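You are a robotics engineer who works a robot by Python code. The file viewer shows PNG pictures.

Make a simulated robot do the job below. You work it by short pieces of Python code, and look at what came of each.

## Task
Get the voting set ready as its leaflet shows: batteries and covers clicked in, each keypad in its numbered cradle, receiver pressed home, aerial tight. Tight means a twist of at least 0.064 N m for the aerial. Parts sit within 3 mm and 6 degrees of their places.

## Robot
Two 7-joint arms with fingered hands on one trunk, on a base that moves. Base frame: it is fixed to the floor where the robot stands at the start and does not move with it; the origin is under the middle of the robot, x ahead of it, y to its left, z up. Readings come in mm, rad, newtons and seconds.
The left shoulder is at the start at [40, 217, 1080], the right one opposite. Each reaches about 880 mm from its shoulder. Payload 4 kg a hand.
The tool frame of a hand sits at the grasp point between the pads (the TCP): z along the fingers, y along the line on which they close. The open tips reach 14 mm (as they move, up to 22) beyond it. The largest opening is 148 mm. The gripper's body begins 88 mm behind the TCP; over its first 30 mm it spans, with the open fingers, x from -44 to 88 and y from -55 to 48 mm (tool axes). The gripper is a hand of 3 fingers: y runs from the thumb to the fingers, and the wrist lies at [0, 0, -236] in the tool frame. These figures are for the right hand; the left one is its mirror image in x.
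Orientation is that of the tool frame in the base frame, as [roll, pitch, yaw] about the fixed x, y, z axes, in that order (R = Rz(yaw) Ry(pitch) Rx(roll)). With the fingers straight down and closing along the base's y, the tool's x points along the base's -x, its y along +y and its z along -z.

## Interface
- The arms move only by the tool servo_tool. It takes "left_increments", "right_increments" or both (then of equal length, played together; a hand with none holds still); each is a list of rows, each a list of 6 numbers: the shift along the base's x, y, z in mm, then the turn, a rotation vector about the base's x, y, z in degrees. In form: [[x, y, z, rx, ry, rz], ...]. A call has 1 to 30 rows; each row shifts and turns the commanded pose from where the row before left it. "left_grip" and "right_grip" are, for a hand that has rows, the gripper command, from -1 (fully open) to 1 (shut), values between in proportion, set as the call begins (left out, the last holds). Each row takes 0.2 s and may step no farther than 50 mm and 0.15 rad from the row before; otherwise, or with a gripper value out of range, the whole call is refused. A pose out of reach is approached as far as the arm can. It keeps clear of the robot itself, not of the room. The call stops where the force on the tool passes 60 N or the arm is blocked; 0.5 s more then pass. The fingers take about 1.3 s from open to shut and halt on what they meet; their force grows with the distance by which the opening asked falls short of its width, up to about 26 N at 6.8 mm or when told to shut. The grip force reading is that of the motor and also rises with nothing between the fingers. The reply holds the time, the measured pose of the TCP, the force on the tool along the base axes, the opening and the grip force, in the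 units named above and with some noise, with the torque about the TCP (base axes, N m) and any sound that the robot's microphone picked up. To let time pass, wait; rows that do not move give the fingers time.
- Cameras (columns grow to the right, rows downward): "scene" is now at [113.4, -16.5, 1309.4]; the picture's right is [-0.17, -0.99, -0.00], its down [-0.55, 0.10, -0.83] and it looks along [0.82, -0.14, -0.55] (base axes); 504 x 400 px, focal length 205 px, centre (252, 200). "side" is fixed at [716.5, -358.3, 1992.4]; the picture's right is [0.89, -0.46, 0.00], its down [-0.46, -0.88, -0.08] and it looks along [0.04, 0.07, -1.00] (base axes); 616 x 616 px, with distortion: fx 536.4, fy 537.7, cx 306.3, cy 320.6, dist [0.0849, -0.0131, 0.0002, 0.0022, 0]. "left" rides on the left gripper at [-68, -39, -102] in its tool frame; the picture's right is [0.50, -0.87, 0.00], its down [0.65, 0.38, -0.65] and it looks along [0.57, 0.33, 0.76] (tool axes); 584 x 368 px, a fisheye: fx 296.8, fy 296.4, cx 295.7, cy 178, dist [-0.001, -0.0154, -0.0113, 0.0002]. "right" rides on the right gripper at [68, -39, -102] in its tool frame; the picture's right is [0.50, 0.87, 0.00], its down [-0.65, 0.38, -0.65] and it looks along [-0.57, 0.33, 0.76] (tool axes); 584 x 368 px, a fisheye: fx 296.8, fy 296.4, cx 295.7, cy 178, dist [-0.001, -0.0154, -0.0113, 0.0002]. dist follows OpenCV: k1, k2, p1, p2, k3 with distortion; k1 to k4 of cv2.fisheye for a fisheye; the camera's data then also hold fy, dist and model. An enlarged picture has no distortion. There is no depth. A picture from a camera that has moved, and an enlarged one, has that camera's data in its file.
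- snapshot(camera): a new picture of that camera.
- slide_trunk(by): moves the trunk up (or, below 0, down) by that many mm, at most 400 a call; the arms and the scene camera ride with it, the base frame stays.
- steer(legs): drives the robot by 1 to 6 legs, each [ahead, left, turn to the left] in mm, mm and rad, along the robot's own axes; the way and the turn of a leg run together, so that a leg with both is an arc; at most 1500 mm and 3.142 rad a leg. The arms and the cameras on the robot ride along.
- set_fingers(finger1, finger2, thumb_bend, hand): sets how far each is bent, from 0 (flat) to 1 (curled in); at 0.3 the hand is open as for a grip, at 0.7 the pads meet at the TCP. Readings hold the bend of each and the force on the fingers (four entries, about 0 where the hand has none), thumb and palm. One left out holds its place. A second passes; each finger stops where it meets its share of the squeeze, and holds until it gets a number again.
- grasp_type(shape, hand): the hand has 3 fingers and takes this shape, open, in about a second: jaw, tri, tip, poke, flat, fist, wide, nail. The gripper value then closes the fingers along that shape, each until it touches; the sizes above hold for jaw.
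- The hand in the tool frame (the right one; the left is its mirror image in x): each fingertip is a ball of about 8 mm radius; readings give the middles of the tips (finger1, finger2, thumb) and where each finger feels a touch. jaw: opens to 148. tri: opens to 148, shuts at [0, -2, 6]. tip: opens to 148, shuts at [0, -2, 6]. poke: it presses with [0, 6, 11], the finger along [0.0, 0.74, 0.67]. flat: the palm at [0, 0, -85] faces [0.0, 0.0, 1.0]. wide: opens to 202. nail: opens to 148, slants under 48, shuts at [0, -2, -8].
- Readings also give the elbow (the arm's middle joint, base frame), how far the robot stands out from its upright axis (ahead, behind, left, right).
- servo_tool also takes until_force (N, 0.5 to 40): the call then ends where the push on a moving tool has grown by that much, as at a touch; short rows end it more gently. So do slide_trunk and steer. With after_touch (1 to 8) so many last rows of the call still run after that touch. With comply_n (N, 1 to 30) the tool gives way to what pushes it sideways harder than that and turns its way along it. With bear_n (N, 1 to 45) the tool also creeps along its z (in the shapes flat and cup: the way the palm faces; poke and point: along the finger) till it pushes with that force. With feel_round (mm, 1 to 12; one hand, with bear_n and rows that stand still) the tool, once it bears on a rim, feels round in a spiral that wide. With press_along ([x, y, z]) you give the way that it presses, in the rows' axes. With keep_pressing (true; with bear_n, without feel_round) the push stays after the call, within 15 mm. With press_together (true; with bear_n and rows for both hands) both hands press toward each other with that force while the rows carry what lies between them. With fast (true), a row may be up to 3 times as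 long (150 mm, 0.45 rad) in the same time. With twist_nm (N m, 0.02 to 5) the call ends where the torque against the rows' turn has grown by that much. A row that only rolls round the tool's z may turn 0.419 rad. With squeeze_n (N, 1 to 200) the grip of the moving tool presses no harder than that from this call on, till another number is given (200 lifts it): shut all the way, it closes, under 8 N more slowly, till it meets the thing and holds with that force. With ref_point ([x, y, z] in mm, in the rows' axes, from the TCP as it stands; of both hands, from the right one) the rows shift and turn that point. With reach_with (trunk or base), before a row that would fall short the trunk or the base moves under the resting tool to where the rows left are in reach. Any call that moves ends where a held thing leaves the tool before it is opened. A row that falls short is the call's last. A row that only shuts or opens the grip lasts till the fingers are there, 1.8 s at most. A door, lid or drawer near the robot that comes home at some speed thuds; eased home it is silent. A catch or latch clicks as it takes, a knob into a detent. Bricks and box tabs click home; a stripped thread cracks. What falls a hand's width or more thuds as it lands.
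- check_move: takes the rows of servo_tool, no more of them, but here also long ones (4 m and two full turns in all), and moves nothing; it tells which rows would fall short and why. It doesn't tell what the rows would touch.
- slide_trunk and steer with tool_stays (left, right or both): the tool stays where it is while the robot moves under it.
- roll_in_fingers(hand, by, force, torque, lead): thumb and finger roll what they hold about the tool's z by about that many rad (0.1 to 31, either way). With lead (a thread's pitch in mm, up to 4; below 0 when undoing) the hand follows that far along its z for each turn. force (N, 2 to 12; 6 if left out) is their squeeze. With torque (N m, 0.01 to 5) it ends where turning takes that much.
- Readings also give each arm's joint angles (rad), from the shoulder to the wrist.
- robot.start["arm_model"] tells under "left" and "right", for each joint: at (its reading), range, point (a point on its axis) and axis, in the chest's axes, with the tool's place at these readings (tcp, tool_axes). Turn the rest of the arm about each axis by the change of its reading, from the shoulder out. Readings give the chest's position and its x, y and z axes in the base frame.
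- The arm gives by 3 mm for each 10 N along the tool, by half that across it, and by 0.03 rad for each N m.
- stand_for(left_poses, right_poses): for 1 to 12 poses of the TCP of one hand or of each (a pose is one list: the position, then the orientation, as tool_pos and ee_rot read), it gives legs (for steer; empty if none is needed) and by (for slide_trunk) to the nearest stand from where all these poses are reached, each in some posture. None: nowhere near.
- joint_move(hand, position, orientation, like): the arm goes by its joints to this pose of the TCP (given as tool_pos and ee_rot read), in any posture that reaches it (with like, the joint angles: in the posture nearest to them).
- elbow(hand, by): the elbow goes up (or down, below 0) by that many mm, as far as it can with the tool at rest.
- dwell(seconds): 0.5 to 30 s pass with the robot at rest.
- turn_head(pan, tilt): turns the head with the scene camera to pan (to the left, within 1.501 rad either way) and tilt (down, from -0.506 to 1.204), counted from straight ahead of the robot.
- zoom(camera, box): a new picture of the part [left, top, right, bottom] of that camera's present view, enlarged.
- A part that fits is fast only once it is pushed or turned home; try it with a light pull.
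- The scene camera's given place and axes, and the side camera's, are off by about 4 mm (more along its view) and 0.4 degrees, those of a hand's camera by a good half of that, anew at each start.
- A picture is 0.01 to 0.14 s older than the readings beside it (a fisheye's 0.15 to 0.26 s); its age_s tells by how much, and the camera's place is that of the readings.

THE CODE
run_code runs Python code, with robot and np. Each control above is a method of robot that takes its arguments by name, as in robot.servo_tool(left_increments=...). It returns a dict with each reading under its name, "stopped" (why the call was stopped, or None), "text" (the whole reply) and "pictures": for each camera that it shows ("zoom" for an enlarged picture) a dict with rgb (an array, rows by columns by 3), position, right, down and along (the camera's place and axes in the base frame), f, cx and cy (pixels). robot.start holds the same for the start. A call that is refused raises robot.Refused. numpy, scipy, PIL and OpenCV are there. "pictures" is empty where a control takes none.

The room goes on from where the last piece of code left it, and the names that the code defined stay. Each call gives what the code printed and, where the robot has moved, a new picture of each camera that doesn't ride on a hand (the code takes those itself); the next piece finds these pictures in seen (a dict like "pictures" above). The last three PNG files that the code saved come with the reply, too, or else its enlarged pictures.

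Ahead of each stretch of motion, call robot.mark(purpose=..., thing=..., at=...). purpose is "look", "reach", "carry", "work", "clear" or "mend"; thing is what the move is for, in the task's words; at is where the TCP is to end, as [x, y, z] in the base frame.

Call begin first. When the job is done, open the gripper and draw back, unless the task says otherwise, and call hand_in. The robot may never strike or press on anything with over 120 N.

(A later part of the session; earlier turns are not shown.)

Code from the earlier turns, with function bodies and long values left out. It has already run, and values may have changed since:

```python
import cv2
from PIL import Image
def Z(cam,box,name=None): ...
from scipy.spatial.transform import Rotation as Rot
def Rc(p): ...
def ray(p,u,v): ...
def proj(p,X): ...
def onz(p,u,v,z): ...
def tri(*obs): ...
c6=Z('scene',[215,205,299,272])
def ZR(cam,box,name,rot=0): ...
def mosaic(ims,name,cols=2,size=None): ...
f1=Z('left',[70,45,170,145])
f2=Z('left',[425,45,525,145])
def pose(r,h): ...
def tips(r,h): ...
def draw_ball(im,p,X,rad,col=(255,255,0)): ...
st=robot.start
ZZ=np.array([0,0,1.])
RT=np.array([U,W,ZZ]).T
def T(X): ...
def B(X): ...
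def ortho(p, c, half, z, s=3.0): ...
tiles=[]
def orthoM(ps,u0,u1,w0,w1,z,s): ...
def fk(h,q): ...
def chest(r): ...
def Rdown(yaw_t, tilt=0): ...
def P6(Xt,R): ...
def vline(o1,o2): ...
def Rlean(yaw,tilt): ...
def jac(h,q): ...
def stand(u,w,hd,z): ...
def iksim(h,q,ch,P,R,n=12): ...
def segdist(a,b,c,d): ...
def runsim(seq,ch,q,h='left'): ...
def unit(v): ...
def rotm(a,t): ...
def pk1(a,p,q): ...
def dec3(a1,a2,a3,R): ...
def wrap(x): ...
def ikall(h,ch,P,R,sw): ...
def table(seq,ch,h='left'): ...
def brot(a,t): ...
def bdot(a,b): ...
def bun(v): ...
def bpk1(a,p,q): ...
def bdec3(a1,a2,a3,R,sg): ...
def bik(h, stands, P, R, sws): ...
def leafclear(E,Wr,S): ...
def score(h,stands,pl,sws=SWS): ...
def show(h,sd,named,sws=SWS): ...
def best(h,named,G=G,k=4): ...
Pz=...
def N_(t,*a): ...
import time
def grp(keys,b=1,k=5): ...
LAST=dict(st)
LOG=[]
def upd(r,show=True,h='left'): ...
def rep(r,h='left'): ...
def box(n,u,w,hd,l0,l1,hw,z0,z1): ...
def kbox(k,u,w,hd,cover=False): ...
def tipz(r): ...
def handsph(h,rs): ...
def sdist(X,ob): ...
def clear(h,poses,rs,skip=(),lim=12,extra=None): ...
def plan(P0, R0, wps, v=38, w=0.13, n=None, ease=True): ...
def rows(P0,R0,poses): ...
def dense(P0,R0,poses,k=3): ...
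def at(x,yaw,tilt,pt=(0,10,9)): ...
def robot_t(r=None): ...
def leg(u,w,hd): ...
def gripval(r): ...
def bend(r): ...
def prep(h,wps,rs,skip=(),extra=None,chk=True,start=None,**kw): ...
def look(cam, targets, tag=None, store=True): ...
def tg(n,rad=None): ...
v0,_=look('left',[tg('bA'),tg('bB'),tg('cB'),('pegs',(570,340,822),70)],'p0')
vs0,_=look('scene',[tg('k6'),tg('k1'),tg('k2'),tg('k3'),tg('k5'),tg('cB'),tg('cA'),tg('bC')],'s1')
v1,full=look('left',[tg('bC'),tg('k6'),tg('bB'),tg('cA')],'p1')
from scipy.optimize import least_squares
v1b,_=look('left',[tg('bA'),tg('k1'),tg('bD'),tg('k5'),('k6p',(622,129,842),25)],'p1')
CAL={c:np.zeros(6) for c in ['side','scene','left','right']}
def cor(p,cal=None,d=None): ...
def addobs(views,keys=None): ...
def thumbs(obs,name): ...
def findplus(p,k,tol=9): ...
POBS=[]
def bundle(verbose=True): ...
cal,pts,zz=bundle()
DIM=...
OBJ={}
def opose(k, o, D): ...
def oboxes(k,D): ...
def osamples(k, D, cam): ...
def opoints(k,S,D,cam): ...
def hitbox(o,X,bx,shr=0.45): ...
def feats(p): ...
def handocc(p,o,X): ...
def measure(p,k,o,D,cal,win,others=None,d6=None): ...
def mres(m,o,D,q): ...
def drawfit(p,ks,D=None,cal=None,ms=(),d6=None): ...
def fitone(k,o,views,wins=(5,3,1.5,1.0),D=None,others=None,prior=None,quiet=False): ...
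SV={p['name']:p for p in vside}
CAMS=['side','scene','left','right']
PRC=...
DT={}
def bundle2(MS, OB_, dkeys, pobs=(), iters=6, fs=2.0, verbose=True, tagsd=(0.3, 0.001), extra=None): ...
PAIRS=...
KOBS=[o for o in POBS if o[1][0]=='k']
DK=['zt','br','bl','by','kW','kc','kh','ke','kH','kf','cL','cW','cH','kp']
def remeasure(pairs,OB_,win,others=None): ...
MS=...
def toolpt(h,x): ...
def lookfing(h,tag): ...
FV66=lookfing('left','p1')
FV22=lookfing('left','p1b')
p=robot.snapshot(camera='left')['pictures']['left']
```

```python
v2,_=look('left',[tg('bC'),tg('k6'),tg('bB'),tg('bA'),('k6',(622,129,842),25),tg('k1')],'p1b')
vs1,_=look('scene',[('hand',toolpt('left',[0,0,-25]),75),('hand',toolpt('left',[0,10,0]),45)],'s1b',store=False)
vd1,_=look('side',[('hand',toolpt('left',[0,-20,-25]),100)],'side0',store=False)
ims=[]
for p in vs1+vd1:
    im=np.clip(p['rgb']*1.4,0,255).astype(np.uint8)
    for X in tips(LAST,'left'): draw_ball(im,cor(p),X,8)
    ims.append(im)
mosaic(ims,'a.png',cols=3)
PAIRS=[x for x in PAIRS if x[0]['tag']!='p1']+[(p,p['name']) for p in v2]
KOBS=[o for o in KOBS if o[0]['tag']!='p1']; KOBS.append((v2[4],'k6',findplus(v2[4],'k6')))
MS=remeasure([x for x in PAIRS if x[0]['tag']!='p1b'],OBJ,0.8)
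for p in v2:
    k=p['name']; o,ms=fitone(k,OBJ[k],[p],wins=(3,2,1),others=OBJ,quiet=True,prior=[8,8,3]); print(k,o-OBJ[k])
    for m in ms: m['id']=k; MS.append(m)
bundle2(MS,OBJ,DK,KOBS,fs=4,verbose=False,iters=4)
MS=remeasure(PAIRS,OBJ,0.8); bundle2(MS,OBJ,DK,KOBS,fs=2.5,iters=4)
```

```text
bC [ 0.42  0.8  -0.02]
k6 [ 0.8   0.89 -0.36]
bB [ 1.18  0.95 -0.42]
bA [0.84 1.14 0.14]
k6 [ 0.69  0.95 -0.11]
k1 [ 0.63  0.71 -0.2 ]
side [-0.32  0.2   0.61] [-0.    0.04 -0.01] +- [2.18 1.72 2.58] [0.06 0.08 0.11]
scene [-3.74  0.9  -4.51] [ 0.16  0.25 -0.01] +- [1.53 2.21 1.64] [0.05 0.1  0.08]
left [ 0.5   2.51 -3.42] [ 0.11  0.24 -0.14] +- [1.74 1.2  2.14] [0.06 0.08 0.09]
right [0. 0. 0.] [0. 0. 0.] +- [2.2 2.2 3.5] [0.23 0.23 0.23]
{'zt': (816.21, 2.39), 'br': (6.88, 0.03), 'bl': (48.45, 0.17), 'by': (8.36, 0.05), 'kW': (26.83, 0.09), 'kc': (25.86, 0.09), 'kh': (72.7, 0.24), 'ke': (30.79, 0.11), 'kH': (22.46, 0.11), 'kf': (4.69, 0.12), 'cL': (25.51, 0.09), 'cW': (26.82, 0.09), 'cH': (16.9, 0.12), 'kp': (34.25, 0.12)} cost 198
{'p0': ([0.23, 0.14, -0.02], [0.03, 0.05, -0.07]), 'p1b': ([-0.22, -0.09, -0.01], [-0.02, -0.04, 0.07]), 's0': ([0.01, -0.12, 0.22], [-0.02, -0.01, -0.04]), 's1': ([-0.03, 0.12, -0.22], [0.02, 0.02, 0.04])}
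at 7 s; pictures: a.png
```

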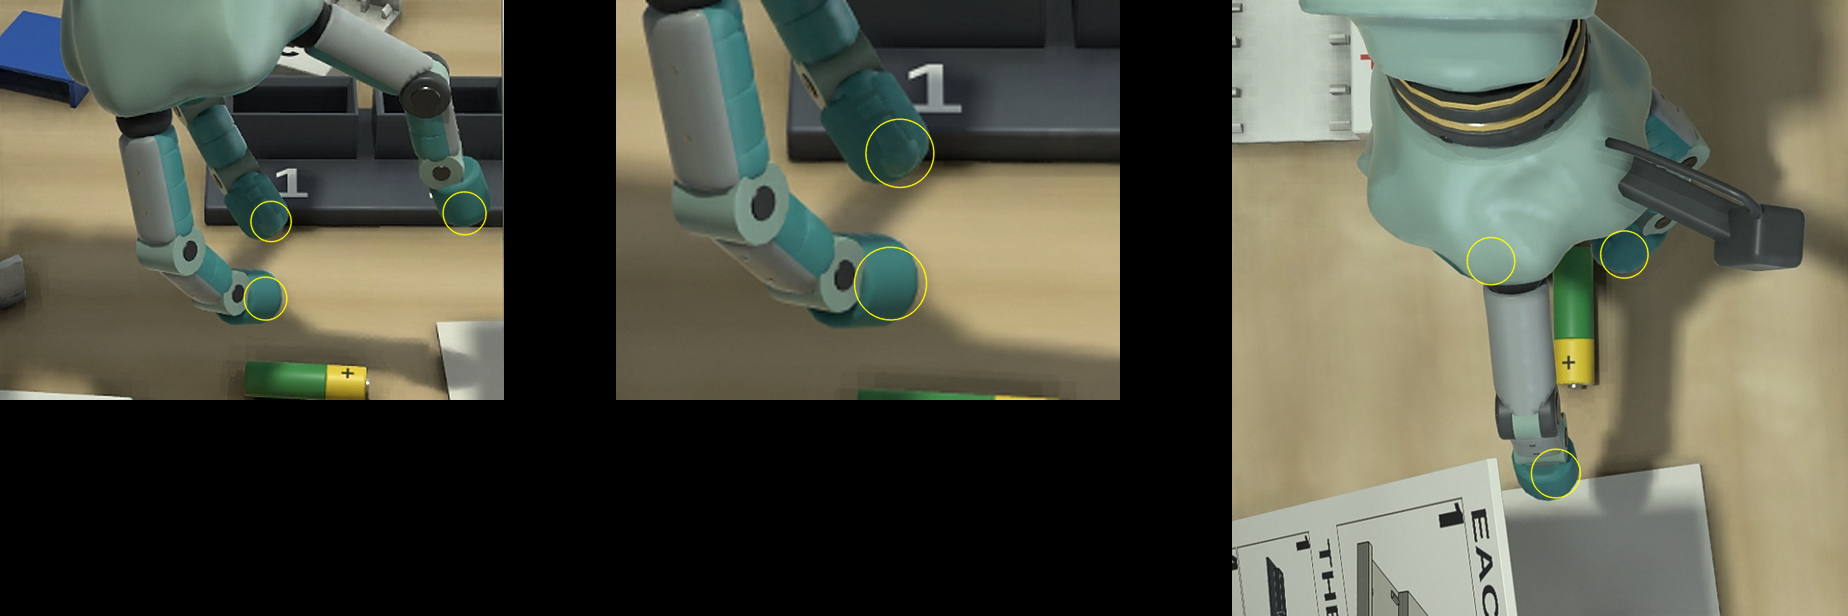

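```python
def hdg(v): v=T(v); return np.degrees(np.arctan2(v[1],v[0]))%360
PB=np.array([0,8.8,6.])
ob=OBJ['bC']; zt=DIM['zt']; print(ob,zt)
yaw=ob[2]-180
rw=prep('left',[at((ob[0],ob[1]+1,zt+38),yaw,20,PB),at((ob[0],ob[1],zt+17),yaw,20,PB)],(26,26,66),skip=('bC','table'),v=22,chk=False)
robot.mark(purpose='reach',thing='battery for keypad 6',at=[float(x) for x in at((ob[0],ob[1],zt+9),yaw,20,PB)[0]])
r=upd(robot.servo_tool(left_increments=rw+[[0]*6]*2))
print('pinch',toolpt('left',PB),'want',ob[:2],zt+17)
v3,full=look('left',[tg('bC',36),tg('k6'),tg('bB')],'p2'); mosaic(v3+[full],'a.png')
for p in v3:
    k=p['name']; o,ms=fitone(k,OBJ[k],[p],wins=(2,1),others=OBJ,quiet=True,prior=[8,8,3]); print(k,o-OBJ[k],[len(m['S']) for m in ms])
```

```text
[683.02  30.1  265.86] 816.2121907869301
5 rows; clear {}
t 8.2 stop None | left tcp [682.39  24.81 843.4 ] y-heading 85.5 tilt 20.0 F [0.33 0.24 0.4 ] w 66.2 gf 0.2
   q [1.56, -0.108, -1.604, 0.747, -1.742, 1.606, -1.491] elb [ 446.  257. 1078.] bend [0.61, 0.61, 0.41] ff [0.0, 0.1, 0.1, 0.0, 0.0, 0.1] tips [[-22.6, 12.5, 5.6], [22.6, 12.4, 6.0], [0.4, -65.7, 6.3]]
   extra {'left_mean force': [0.36, -0.04, 0.08], 'right_mean force': [-0.26, -0.02, 0.09], "left joints allow a turn about the tool's z of": [1.396, -4.538]}
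pinch [682.89  31.01 834.76] want [683.02  30.1 ] 833.2121907869301
bC [ 1.72 -1.04 -0.53] [40]
k6 [ 2.5  -1.98 -0.04] [42]
bB [ 2.95 -1.24 -0.1 ] [48]
at 8 s; pictures: scene, side, a.png
```

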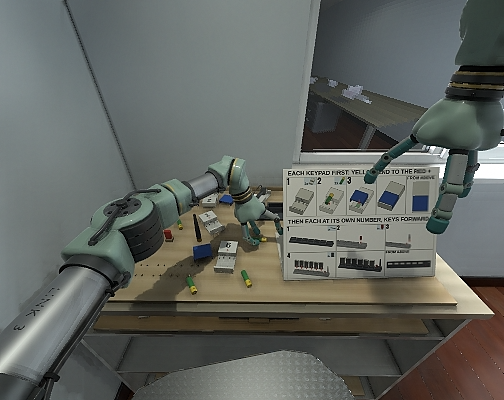

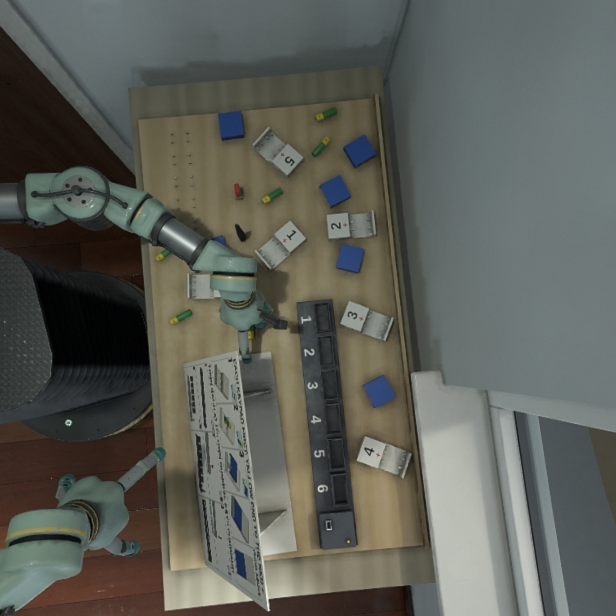

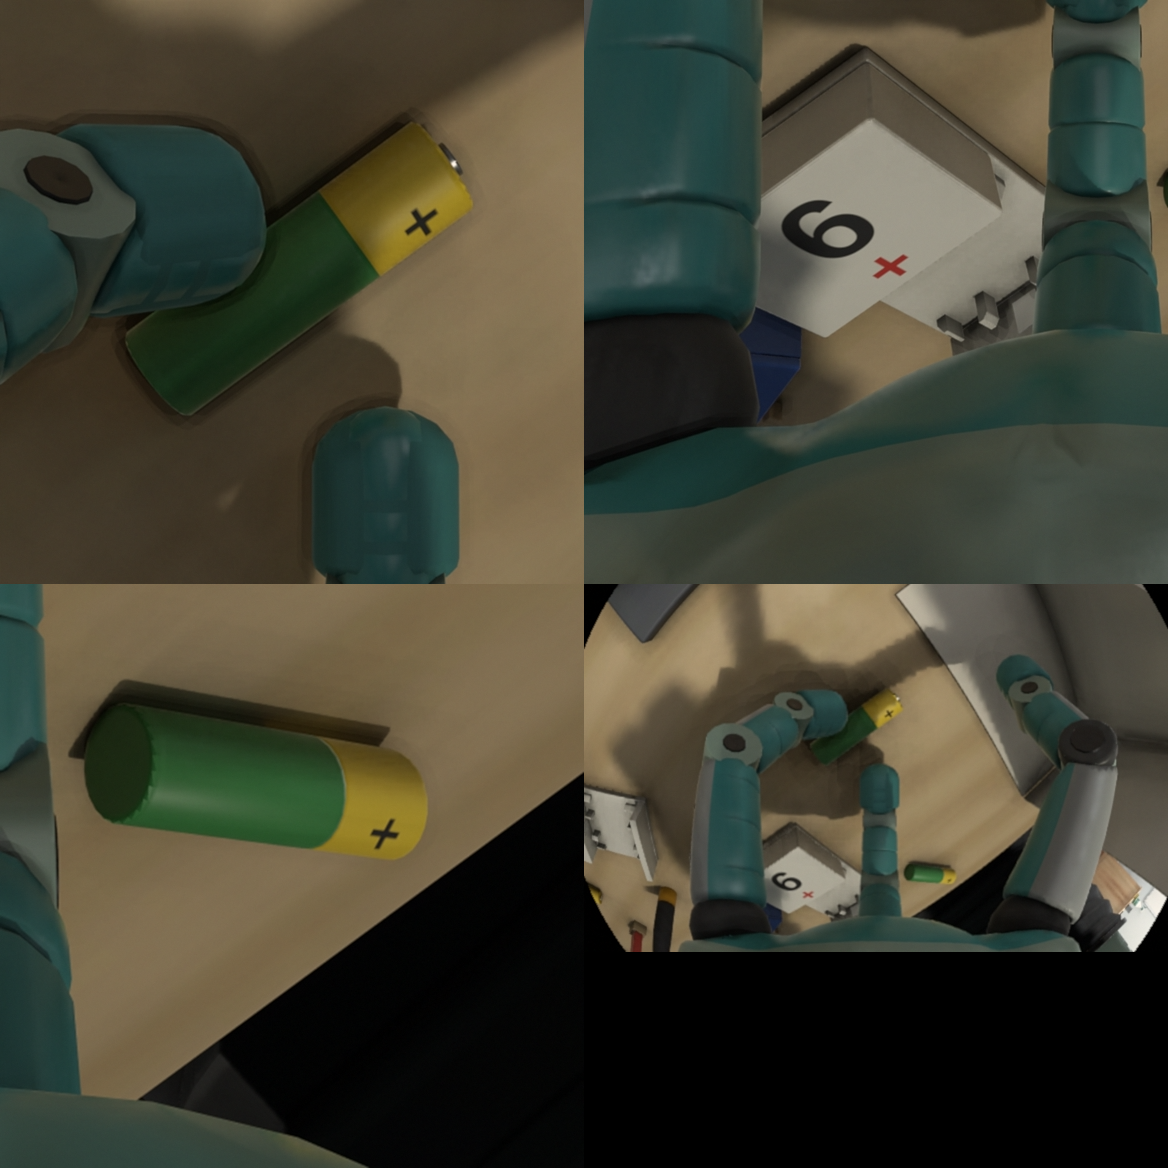

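```python
for L in LOG:
    c_,Rch=chest(L); Pf,Rf,_=fk('left',L['left_joint angles']); P,R=pose(L,'left')
    print(L['time'],L['right_tool_pos'],L['right_ee_rot'],L['right_joint angles'],L['chest position'],L['robot x, y, heading'],'fk-meas',T(c_+Rch@Pf-P))
for p in [v0[0],v1[0],v2[0],v3[0]]:
    P,R=pose(p['state'],'left'); print(R.T@(p['position']-P),R.T@p['along'])
```

```text
2.2 [365.4, -402.7, 1121.2] [3.138, -0.002, 2.94] [-0.045, 2.503, 0.241, 1.871, -1.159, 1.712, 1.419] [92.4, 4.6, 1078.9] [88.8, 4.3, -0.204] fk-meas [-3.84  0.06  2.27]
4.8 [365.3, -402.4, 1122.4] [3.139, -0.002, 2.94] [-0.042, 2.505, 0.243, 1.874, -1.159, 1.712, 1.422] [93.1, 3.4, 1078.8] [88.8, 4.3, -0.204] fk-meas [-3.42  1.29  2.98]
6.7 [365.4, -402.5, 1122.3] [3.138, -0.002, 2.94] [-0.042, 2.503, 0.243, 1.873, -1.159, 1.712, 1.421] [93.1, 3.5, 1078.8] [88.8, 4.3, -0.204] fk-meas [-3.24  0.54  2.08]
8.2 [365.3, -402.6, 1122.3] [3.139, -0.002, 2.94] [-0.042, 2.503, 0.243, 1.873, -1.159, 1.712, 1.421] [93.1, 3.3, 1078.8] [88.8, 4.3, -0.204] fk-meas [-3.9  -0.57  1.6 ]
[ -69.47  -39.02 -101.67] [0.57 0.33 0.76]
[ -67.12  -39.39 -104.04] [0.57 0.33 0.76]
[ -68.18  -39.3  -101.98] [0.57 0.33 0.76]
[ -68.09  -40.96 -101.48] [0.57 0.33 0.76]
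at 8 s; pictures: none, as the robot has not moved
```

```python
time.sleep(1.0)
v4,full=look('left',[tg('bC',36),tg('k6'),tg('bB')],'p2b')
print([p['position'] for p in v3+v4])
for p in v4:
    k=p['name']; o,ms=fitone(k,OBJ[k],[p],wins=(2,1),others=OBJ,quiet=True,prior=[8,8,3]); print(k,o-OBJ[k],[len(m['S']) for m in ms])
pr=robot.snapshot(camera='right'); print(pr.keys()); pr=pr['pictures']['right']; P,R=pose(LAST,'right'); print(R.T@(pr['position']-P))
for h in ('left','right'):
    P,R=pose(st,h); p=st['pictures'][h]; print(h,R.T@(p['position']-P),Rc(p)@R*1000)
for p in [v0[0],v1[0],v2[0],v3[0]]:
    P,R=pose(p['state'],'left'); print((Rc(p)@R*1000).ravel())
```

```text
[array([ 701.5, -265.1,  952.9]), array([ 701.5, -265.1,  952.9]), array([ 701.5, -265.1,  952.9]), array([ 701.5, -265.1,  952.9]), array([ 701.5, -265.1,  952.9]), array([ 701.5, -265.1,  952.9])]
bC [ 1.74 -1.05 -0.56] [42]
k6 [ 2.47 -1.95  0.01] [40]
bB [ 2.91 -1.27 -0.07] [52]
dict_keys(['stopped', 'text', 'taken', 'pictures'])
[  67.84  -38.87 -101.57]
left [ -69.19  -40.52 -102.01] [[ 501.54 -865.2    -1.84]
 [ 654.82  380.89 -652.91]
 [ 565.55  326.3   757.45]]
right [  68.68  -37.98 -103.85] [[ 501.01  865.4     0.11]
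 [-654.12  378.88 -654.63]
 [-566.56  327.89  755.93]]
[ 500.7  -865.66   -1.04  654.28  379.2  -654.37  566.82  326.94  756.22]
[ 499.43 -866.39   -0.59  654.84  377.92 -654.52  567.27  326.54  756.13]
[ 501.17 -865.27    0.82  654.9   378.8  -653.99  565.58  328.33  756.47]
[ 501.3  -865.32    0.18  654.62  379.11 -654.04  565.88  327.91  756.46]
at 8 s; pictures: 148_zoom.png, 149_zoom.png, 150_zoom.png
```

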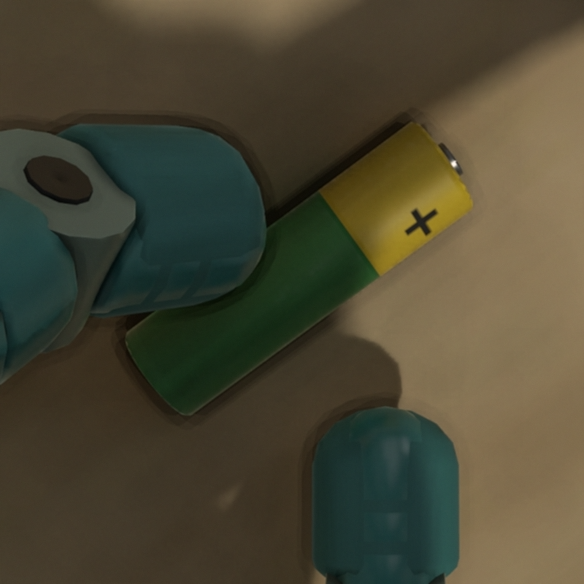

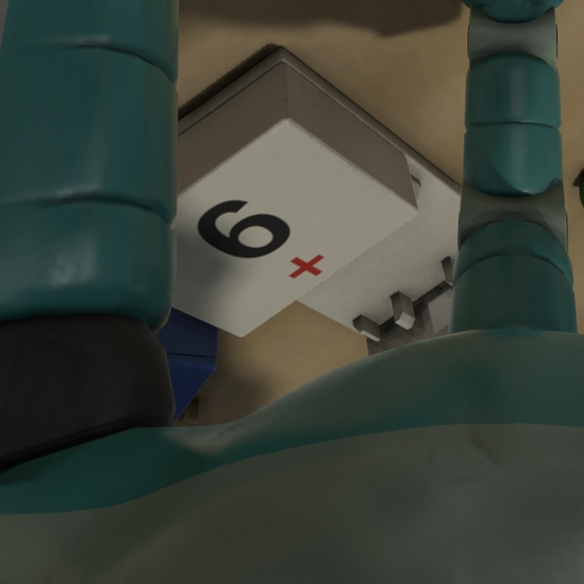

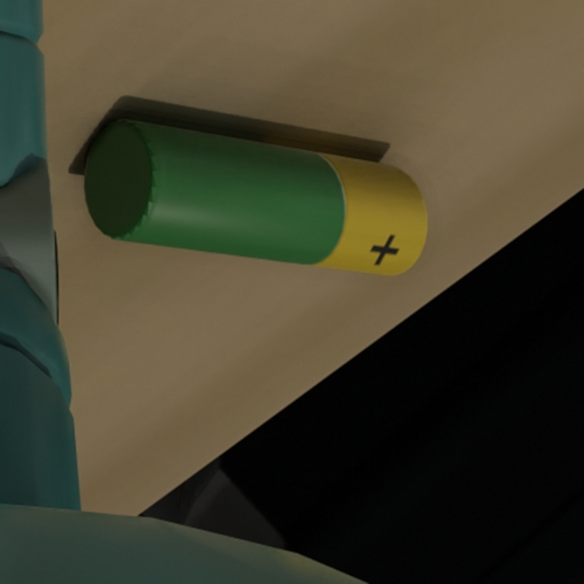

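```python
PAIRS+=[(p,p['name']) for p in v3]+[(p,p['name']) for p in v1 if p['name']!='cA']+[(v1b[-1],'k6')]
MS=remeasure([x for x in PAIRS if x[0]['tag'] not in('p2','p1')],OBJ,0.8)
for p,k in PAIRS:
    if p['tag'] in('p2','p1'):
        o,ms=fitone(k,OBJ[k],[p],wins=(3,2,1),others=OBJ,quiet=True,prior=[8,8,3])
        for m in ms: m['id']=k; MS.append(m)
bundle2(MS,OBJ,DK,KOBS,fs=6,verbose=False,iters=4,tagsd=(1.0,.001))
MS=remeasure(PAIRS,OBJ,0.8); bundle2(MS,OBJ,DK,KOBS,fs=2.5,iters=4,tagsd=(1.0,.001))
for p in [v0[0],v1[0],v2[0],v3[0]]:
    P,R=pose(p['state'],'left'); q=cor(p,None,DT[p['tag']]); s=p['state']
    L=[l for l in LOG if l['time']==p['t']][0]; c_,Rch=chest(L); Pf,Rf,_=fk('left',L['left_joint angles'])
    print(p['tag'],'true cam in tool(meas)',R.T@(q['position']-P),'true-given',R.T@(q['position']-p['position']),'in fk',R.T@(q['position']-(c_+Rch@Pf)))
```

```text
side [-0.51  1.24 -0.78] [-0.01 -0.04  0.03] +- [2.28 1.92 3.49] [0.06 0.08 0.13]
scene [-2.54  1.46 -4.26] [0.18 0.28 0.03] +- [1.96 2.46 2.42] [0.05 0.12 0.09]
left [ 0.09  1.33 -2.96] [ 0.05  0.27 -0.08] +- [1.78 1.63 2.36] [0.06 0.08 0.11]
right [0. 0. 0.] [0. 0. 0.] +- [2.2 2.2 3.5] [0.23 0.23 0.23]
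{'zt': (814.31, 2.69), 'br': (6.91, 0.03), 'bl': (48.64, 0.2), 'by': (8.42, 0.05), 'kW': (26.9, 0.11), 'kc': (25.94, 0.11), 'kh': (72.9, 0.29), 'ke': (30.89, 0.13), 'kH': (22.51, 0.12), 'kf': (4.71, 0.11), 'cL': (25.58, 0.11), 'cW': (26.91, 0.11), 'cH': (16.9, 0.13), 'kp': (34.35, 0.14)} cost 247
{'p0': ([1.26, 0.34, 0.05], [0.01, 0.04, -0.07]), 'p1': ([-1.11, -0.44, -0.14], [-0.04, 0.11, 0.04]), 'p1b': ([-0.23, -0.76, -0.06], [0.01, -0.08, 0.02]), 'p2': ([0.1, 1.14, -0.1], [0.02, -0.05, 0.01]), 's0': ([-0.11, -0.22, 0.31], [0.01, -0.01, -0.02]), 's1': ([-0.04, 0.32, -0.4], [-0.0, 0.02, 0.02])}
p0 true cam in tool(meas) [ -69.35  -40.51 -104.96] true-given [ 0.12 -1.49 -3.29] in fk [ -73.12  -41.27 -102.7 ]
p1 true cam in tool(meas) [ -68.8   -39.19 -106.96] true-given [-1.68  0.2  -2.93] in fk [ -72.29  -39.21 -103.79]
p1b true cam in tool(meas) [ -69.59  -39.96 -104.64] true-given [-1.4  -0.66 -2.66] in fk [ -72.86  -39.6  -102.57]
p2 true cam in tool(meas) [ -68.11  -41.19 -105.4 ] true-given [-0.02 -0.24 -3.93] in fk [ -71.95  -39.82 -104.19]
at 8 s; pictures: none, as the robot has not moved
```

```python
def mount(h):
    sx=-1 if h=='left' else 1; el=np.arcsin(0.7562); rad=np.array([sx*.866025,-.5,0])
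    al=-rad*np.cos(el)+ZZ*np.sin(el); dn=-rad*np.sin(el)-ZZ*np.cos(el); return rad*78.7+[0,0,-102],np.array([np.cross(dn,al),dn,al])
def vtool(p,d6=None):
    q=cor(p,{p['cam']:np.zeros(6)},d6); m,Rm=mount(p['cam']); R=Rc(q).T@Rm; return q['position']-R@m,R
def intool(p,k,o,d6=None):
    P,R=vtool(p,d6); Po,Ro=opose(k,o,DIM); return R.T@(Po-P),R.T@Ro
print(mount('left'))
Pt,Rt=vtool(v3[0],DT['p2']); Po,Ro=opose('bC',OBJ['bC'],DIM)
d=T(Po-(Pt+Rt@PB)); print('battery - pinch',d,'axis',hdg(-Ro[:,0]),hdg(Rt[:,1]),intool(v3[0],'bC',OBJ['bC'],DT['p2'])[0])
def lin(dt,n,rz=0): 
    v=B(dt)/n; return [[float(v[0]),float(v[1]),float(v[2]),0,0,float(rz/n)] for i in range(n)]
Z0=[[0]*6]
rw=lin([d[0],d[1],-4],2)+lin([0,0,-11],11)+lin([0,0,0.8],1)+Z0
r=upd(robot.servo_tool(left_increments=rw,until_force=2.0,after_touch=2))
print('pinch',toolpt('left',PB)); print(r['text'][:400])
```

```text
(array([ -68.16,  -39.35, -102.  ]), array([[ 0.5 , -0.87,  0.  ],
       [ 0.65,  0.38, -0.65],
       [ 0.57,  0.33,  0.76]]))
battery - pinch [  2.02  -0.66 -14.24] axis 85.79376821207363 85.42226651822112 [-2.04 13.2  19.55]
t 12.2 stop stopped in row 15 (left hand): the held thing left the tool; the commanded pose is now the measured one | left tcp [684.23  24.26 832.  ] y-heading 85.5 tilt 20.0 F [-0.8   0.11  1.6 ] w 66.2 gf 0.3
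   q [1.543, -0.12, -1.611, 0.716, -1.742, 1.595, -1.508] elb [ 446.  254. 1069.] bend [0.61, 0.61, 0.41] ff [0.1, 1.2, 0.0, 0.1, 0.0, 0.0] tips [[-22.6, 12.5, 5.6], [22.0, 9.4, 7.0], [0.4, -65.7, 6.3]]
   extra {'left_touch': [None, [18.8, 14.6, 16.7], None], "left joints allow a turn about the tool's z of": [1.396, -4.538], 'a touch in row 12; it went on from row 14': '', 'stopped in row 15 (left hand)': 'the held thing left the tool; the commanded pose is now the measured one'}
pinch [684.72  30.46 823.36]
time: 12.2
left_tool_pos: [643.9, -232.7, 832.0]
left_ee_rot: [-2.793, 0.0, 2.681]
left_ft_force: [-0.7, 0.4, 1.6]
left_ft_torque: [0.02, 0.01, 0.02]
left_width: 66.2
left_grasp_force: 0.3
left_shape: fingers
left_bend: [0.61, 0.61, 0.41]
left_finger forces: [0.1, 1.2, 0.0, 0.1, 0.0, 0.0]
left_fingertips: [[-22.6, 12.5, 5.6], [22.0, 9.4, 7.0], [0.4, -65.7, 6.3]]
left_touch: [-, [18.8, 14.6, 16.7],
at 12 s; pictures: scene, side
```

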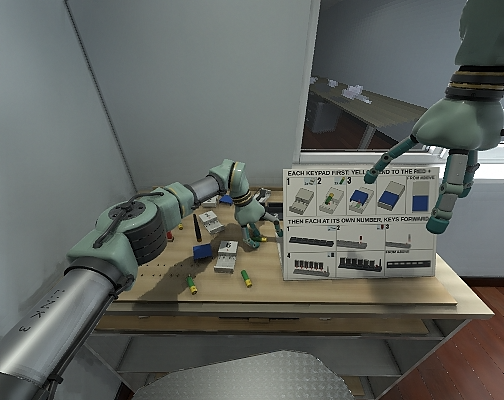

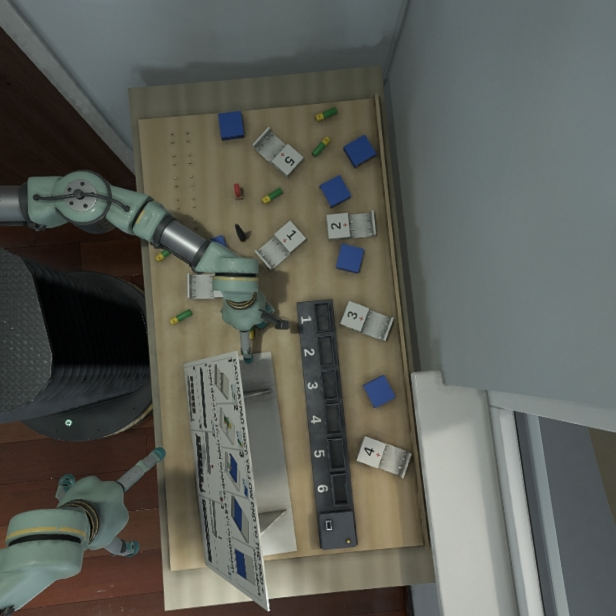

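```python
def vfix(views,ks,wins=(3,2,1),objs=None,quiet=False):
    # camera pose correction (6) of one hand-camera stop from known objects
    objs=objs or OBJ; d6=np.zeros(6); pr=np.array([1.2]*3+[.0012]*3)
    for win in wins:
        ms=[m for m in (measure(p,k,objs[k],DIM,CAL,win,objs,d6) for p,k in zip(views,ks)) if m]
        so=least_squares(lambda x:np.concatenate([mres(m,objs[m['k']],DIM,cor(m['p'],None,x*pr))/m['sig'] for m in ms]+[x]),d6/pr,loss='cauchy',f_scale=max(1.5,2*win)); d6=so.x*pr
    if not quiet: print('vfix',d6[:3],np.degrees(d6[3:]),[(m['k'],len(m['S']),round(float(np.median(np.abs(mres(m,objs[m['k']],DIM,cor(m['p'],None,d6))/m['sc']))),2)) for m in ms])
    return d6,ms
v5,full=look('left',[tg('bC',36),tg('k6'),tg('bB')],'p3')
DT['p3'],ms=vfix(v5,['bC','k6','bB'])
print(intool(v5[0],'bC',OBJ['bC'],DT['p3'])[0], T(vtool(v5[0],DT['p3'])[0]))
vs,_=look('scene',[('hand',toolpt('left',[0,10,0]),45)],'s1b',store=False)
mosaic([drawfit(v5[0],{'bC':OBJ['bC']},ms=ms,d6=DT['p3']),vs[0]],'a.png')
```

```text
vfix [ 0.04 -1.01 -1.71] [ 0.06 -0.07 -0.04] [('bC', 46, 0.07), ('k6', 21, 0.08), ('bB', 49, 0.1)]
[0.2  8.61 8.61] [683.84  24.13 832.25]
at 12 s; pictures: a.png
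```

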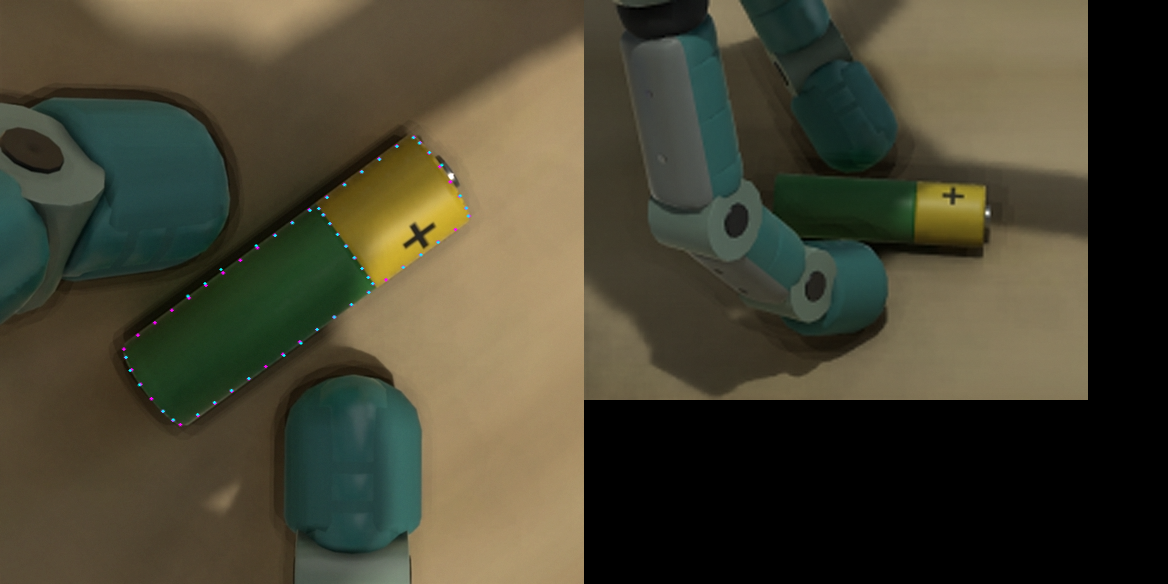

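```python
robot.mark(purpose='carry',thing='battery for keypad 6',at=[float(x) for x in at((588,130,826),176,20,PB)[0]])
r=upd(robot.set_fingers(finger1=0.7,finger2=0.7,hand='left'))
v6,full=look('left',[tg('bC',36),tg('k6'),tg('bB')],'p4')
DT['p4'],ms=vfix(v6[1:],['k6','bB'])
def free(k,o): return np.array([o[0],o[1],DIM['zt']+(DIM['br'] if k[0]=='b' else 0),o[2],0,0.]) if len(o)==3 else np.array(o,float)
def fitd(k,o,views,d6,**kw):
    # fit with a known per-stop camera correction
    cam=views[0]['cam']; old=CAL[cam].copy(); CAL[cam]=old+d6
    try: return fitone(k,o,views,**kw)
    finally: CAL[cam]=old
o,ms=fitd('bC',free('bC',OBJ['bC']),[v6[0]],DT['p4'],wins=(3,2,1),prior=[5,5,5,5,5,0.01])
print(o-free('bC',OBJ['bC']),intool(v6[0],'bC',o,DT['p4']))
vs,_=look('scene',[('hand',toolpt('left',[0,10,0]),45)],'s1b',store=False)
mosaic([drawfit(v6[0],{'bC':o},ms=ms,d6=DT['p4']),vs[0]],'a.png')
```

```text
t 13.7 stop None | left tcp [684.04  24.18 834.5 ] y-heading 85.5 tilt 20.0 F [-2.22  3.1   5.8 ] w 59.8 gf 12.3
   q [1.546, -0.119, -1.609, 0.717, -1.742, 1.595, -1.506] elb [ 446.  252. 1073.] bend [0.64, 0.69, 0.41] ff [15.3, 9.6, 0.1, 0.1, 0.0, 0.0] tips [[-14.2, 7.3, 10.9], [8.4, 4.0, 5.9], [0.4, -65.7, 6.3]]
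   extra {'left_mean force': [0.01, 1.19, 3.18], 'left_touch': [[-11.2, 9.1, 14.7], [4.0, 6.8, 10.0], None], 'right_mean force': [-0.1, -0.01, -0.02]}
vfix [-0.24 -0.58 -0.6 ] [ 0.01 -0.03 -0.02] [('k6', 26, 0.07), ('bB', 44, 0.11)]
bC [685.22  25.72 822.52 277.04   0.92   0.  ] n 23 med 0.07 sd [0.24 0.1  0.41 0.55 0.95 0.01]
[ 1.17 -3.58  1.3  11.25  0.92  0.  ] (array([-2.19,  4.98, 10.69]), array([[-0.2 , -0.98, -0.  ],
       [-0.92,  0.19, -0.36],
       [ 0.35, -0.07, -0.93]]))
at 14 s; pictures: scene, side, a.png
```

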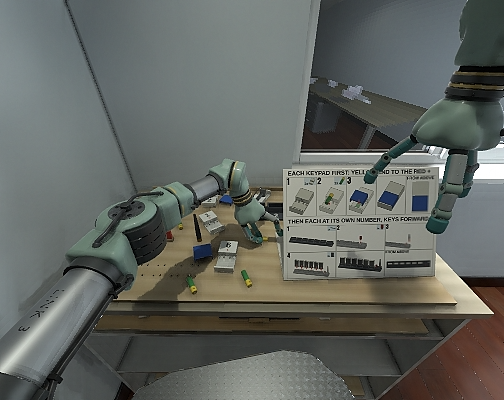

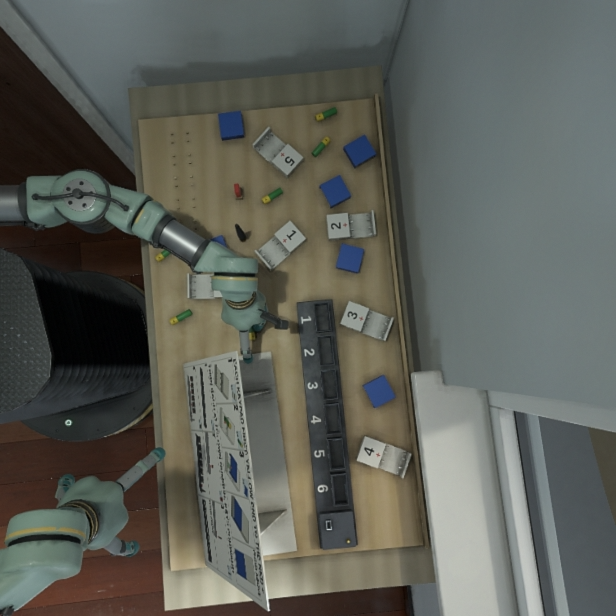

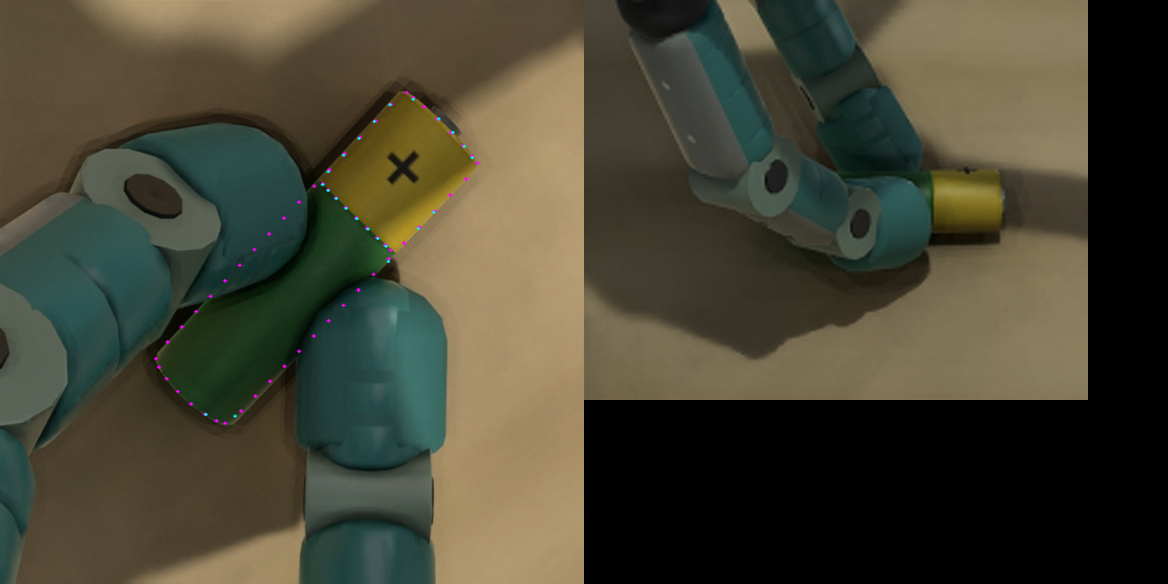

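```python
def toolray(p,u,v):
    q=cor(p); o,d=ray(q,u,v); P,R=vtool(p); return R.T@(o-P),R.T@d
def onfinger(p,u,v,az,t):
    o,d=toolray(p,u,v); e=np.array([np.cos(np.radians(az)),np.sin(np.radians(az)),0]); n=np.cross(ZZ,e); n*=np.sign(n@o)
    X=o+d*(t-n@o)/(n@d); return np.array([X@e,X[2]])
o1,d1=toolray(FV22[1],758-584,496); o2,d2=toolray(FV22[1],973-584,496); print('sep angle',np.arccos(d1@d2),o1,d1+d2)
for t in (8.5,9.0):
    print(t,'r82',onfinger({**f1,'cam':'left'},337,318,150,t),onfinger({**f2,'cam':'left'},233,316,270,t),'r65',onfinger(FV66[0],229,313,150,t),onfinger(FV22[2],270,339,270,t),'r26',onfinger(FV22[0],136,198,150,t),'now',onfinger(v6[0],153,195,150,t))
pf=robot.snapshot(camera='left')['pictures']['left']; pf['cam']='left'
print('mid r82',onfinger(pf,100,155,150,10.5),'r65',onfinger(pf,94,156,150,10.5),'r26',onfinger(pf,150,158,150,10.5))
# finger2 seen from the front: silhouette widths
for u,v in [(737,870),(993,870),(865,704),(760,1000)]: print(toolray(FV22[1],u-584,v-584))
# draw side view grid of finger1 (r=26) in its own plane
def planeview(p,az,r0,r1,z0,z1,s=12):
    e=np.array([np.cos(np.radians(az)),np.sin(np.radians(az)),0]); P,R=vtool(p); rr,zz_=np.meshgrid(np.arange(r1,r0,-1/s),np.arange(z0,z1,1/s))
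    X=P+(rr.reshape(-1,1)*e+zz_.reshape(-1,1)*ZZ)@R.T; q=proj(cor(p),X).astype(np.float32)
    return cv2.remap(p['rgb'],q[:,0].reshape(rr.shape),q[:,1].reshape(rr.shape),cv2.INTER_LINEAR)
Image.fromarray(pf['rgb']).save('a.png')
```

```text
sep angle 0.11105633687885282 [ -68.92  -39.9  -105.11] [1.37 0.8  1.22]
8.5 r82 [ 77.3 -19.7] [ 77.14 -19.23] r65 [ 70.64 -19.19] [ 64.03 -19.79] r26 [ 41.03 -13.5 ] now [29.39 -9.69]
9.0 r82 [ 76.99 -20.4 ] [ 76.83 -19.94] r65 [ 70.39 -19.9 ] [ 63.83 -20.5 ] r26 [ 41.02 -14.26] now [ 29.48 -10.48]
mid r82 [ 65.16 -52.05] r65 [ 66.45 -53.26] r26 [ 52.37 -45.49]
(array([ -68.92,  -39.9 , -105.11]), array([0.59, 0.42, 0.69]))
(array([ -68.92,  -39.9 , -105.11]), array([0.66, 0.31, 0.69]))
(array([ -68.92,  -39.9 , -105.11]), array([0.57, 0.33, 0.75]))
(array([ -68.92,  -39.9 , -105.11]), array([0.63, 0.43, 0.64]))
at 14 s; pictures: a.png
```

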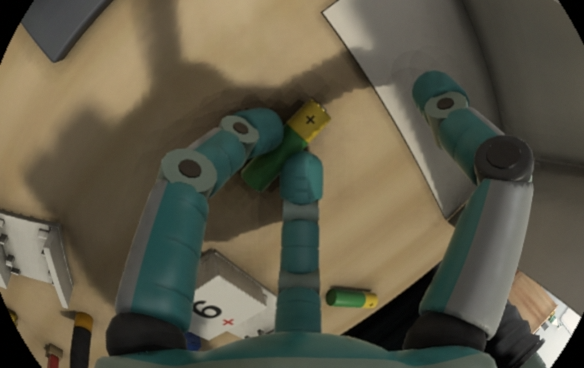

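```python
r=upd(robot.servo_tool(left_increments=lin([0,0,4],1)+lin([0,2,16],2)))
v7,full=look('left',[('held',toolpt('left',[-2,5,10]),36),tg('k6'),tg('bB')],'p5')
DT['p5'],ms=vfix(v7[1:],['k6','bB'])
def fromtool(p,d6,pos,Rt):
    P,R=vtool(p,d6); Ro=RT.T@R@Rt; return np.r_[T(P+R@pos),Rot.from_matrix(Ro).as_euler('ZYX',degrees=True)]
HELD=intool(v6[0],'bC',o,DT['p4'])
o0=fromtool(v7[0],DT['p5'],*HELD)
o,ms=fitd('bC',o0,[v7[0]],DT['p5'],wins=(3,2,1),prior=[5,5,5,5,5,0.01]); print(o-o0); HELD=intool(v7[0],'bC',o,DT['p5']); print(HELD)
vs,_=look('scene',[('hand',toolpt('left',[0,10,0]),45)],'s1b',store=False)
mosaic([drawfit(v7[0],{'bC':o},ms=ms,d6=DT['p5']),vs[0]],'a.png')
```

```text
t 15.2 stop stopped in row 3 (left hand): the held thing left the tool; the commanded pose is now the measured one | left tcp [682.94  26.11 850.7 ] y-heading 85.6 tilt 20.0 F [0.13 0.48 0.4 ] w 55.3 gf 0.1
   q [1.574, -0.11, -1.606, 0.735, -1.733, 1.62, -1.503] elb [ 448.  257. 1081.] bend [0.69, 0.7, 0.41] ff [0.0, 0.0, 0.1, 0.1, 0.0, 0.0] tips [[-6.1, 3.8, 7.7], [7.3, 3.8, 6.2], [0.4, -65.7, 6.3]]
   extra {"left joints allow a turn about the tool's z of": [1.396, -4.538], 'stopped in row 3 (left hand)': 'the held thing left the tool; the commanded pose is now the measured one'}
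vfix [ 0.68  1.15 -1.86] [-0.07 -0.08  0.06] [('k6', 29, 0.05), ('bB', 44, 0.1)]
bC [685.09  27.09 822.29 -97.84   1.16  -0.01] n 23 med 0.03 sd [0.47 0.12 0.93 0.7  1.34 0.01]
[ -0.93   0.13 -17.43 -14.83   0.41   0.  ]
(array([-1.23, 11.02, 27.05]), array([[ 0.06, -1.  , -0.  ],
       [-0.93, -0.06, -0.36],
       [ 0.36,  0.02, -0.93]]))
at 15 s; pictures: scene, side, a.png
```

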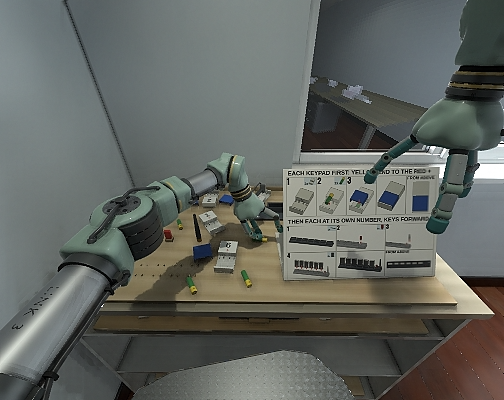

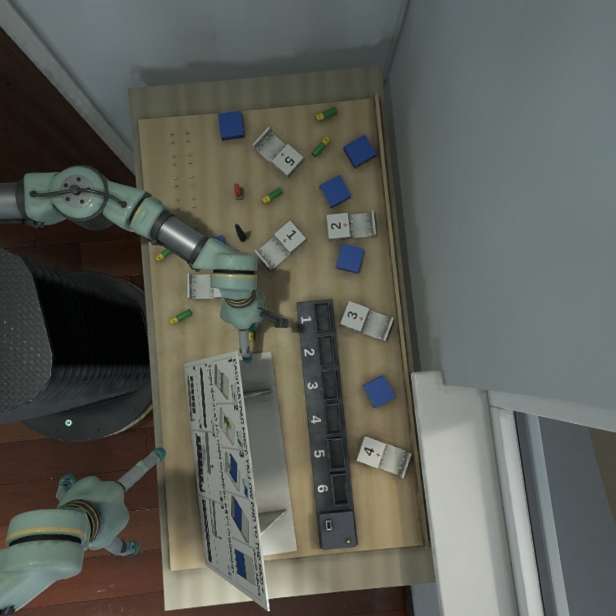

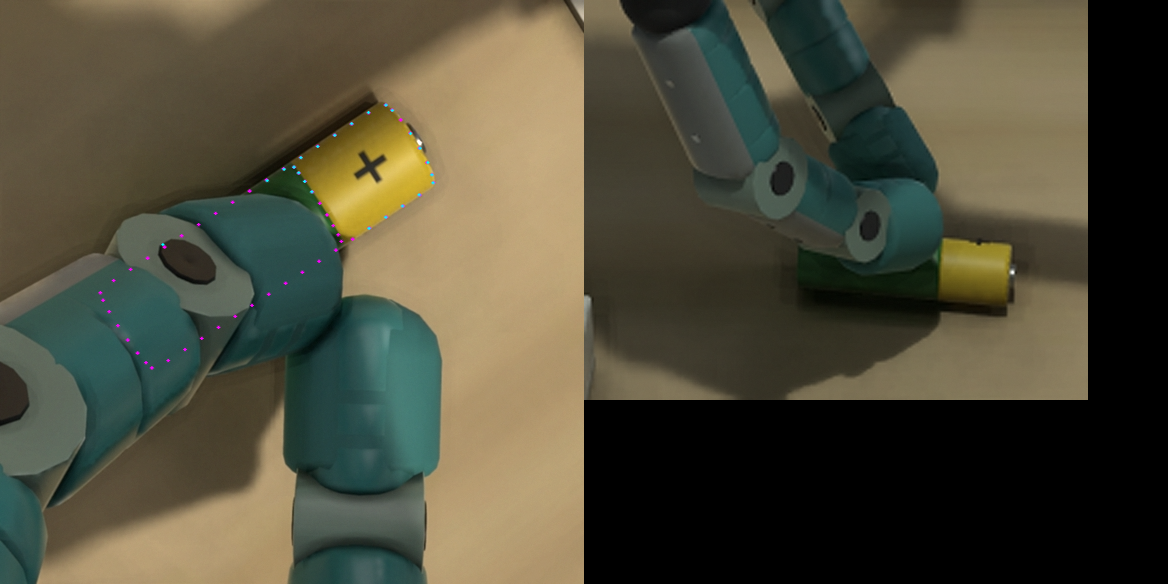

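```python
(la,),_=look('side',[('lc',(684,-30,1081),45)],'side0',store=False)
(lb,),_=look('scene',[('lc',(684,-30,1081),45)],'s1',store=False)
(lc,),_=look('side',[('wr',toolpt('left',[0,0,-200]),130)],'side0',store=False)
(ld,),_=look('scene',[('wr',toolpt('left',[0,0,-170]),140)],'s1',store=False)
ims=[la['rgb'],lb['rgb']]
P,R=pose(LAST,'left')
for p in (lc,ld):
    im=p['rgb'].copy()
    for z_,rad in [(-236,60),(-185,40),(-120,48)]: draw_ball(im,cor(p),P+R@[0,0,z_],rad)
    ims.append(im)
mosaic(ims,'a.png')
```

```text
at 15 s; pictures: a.png
```

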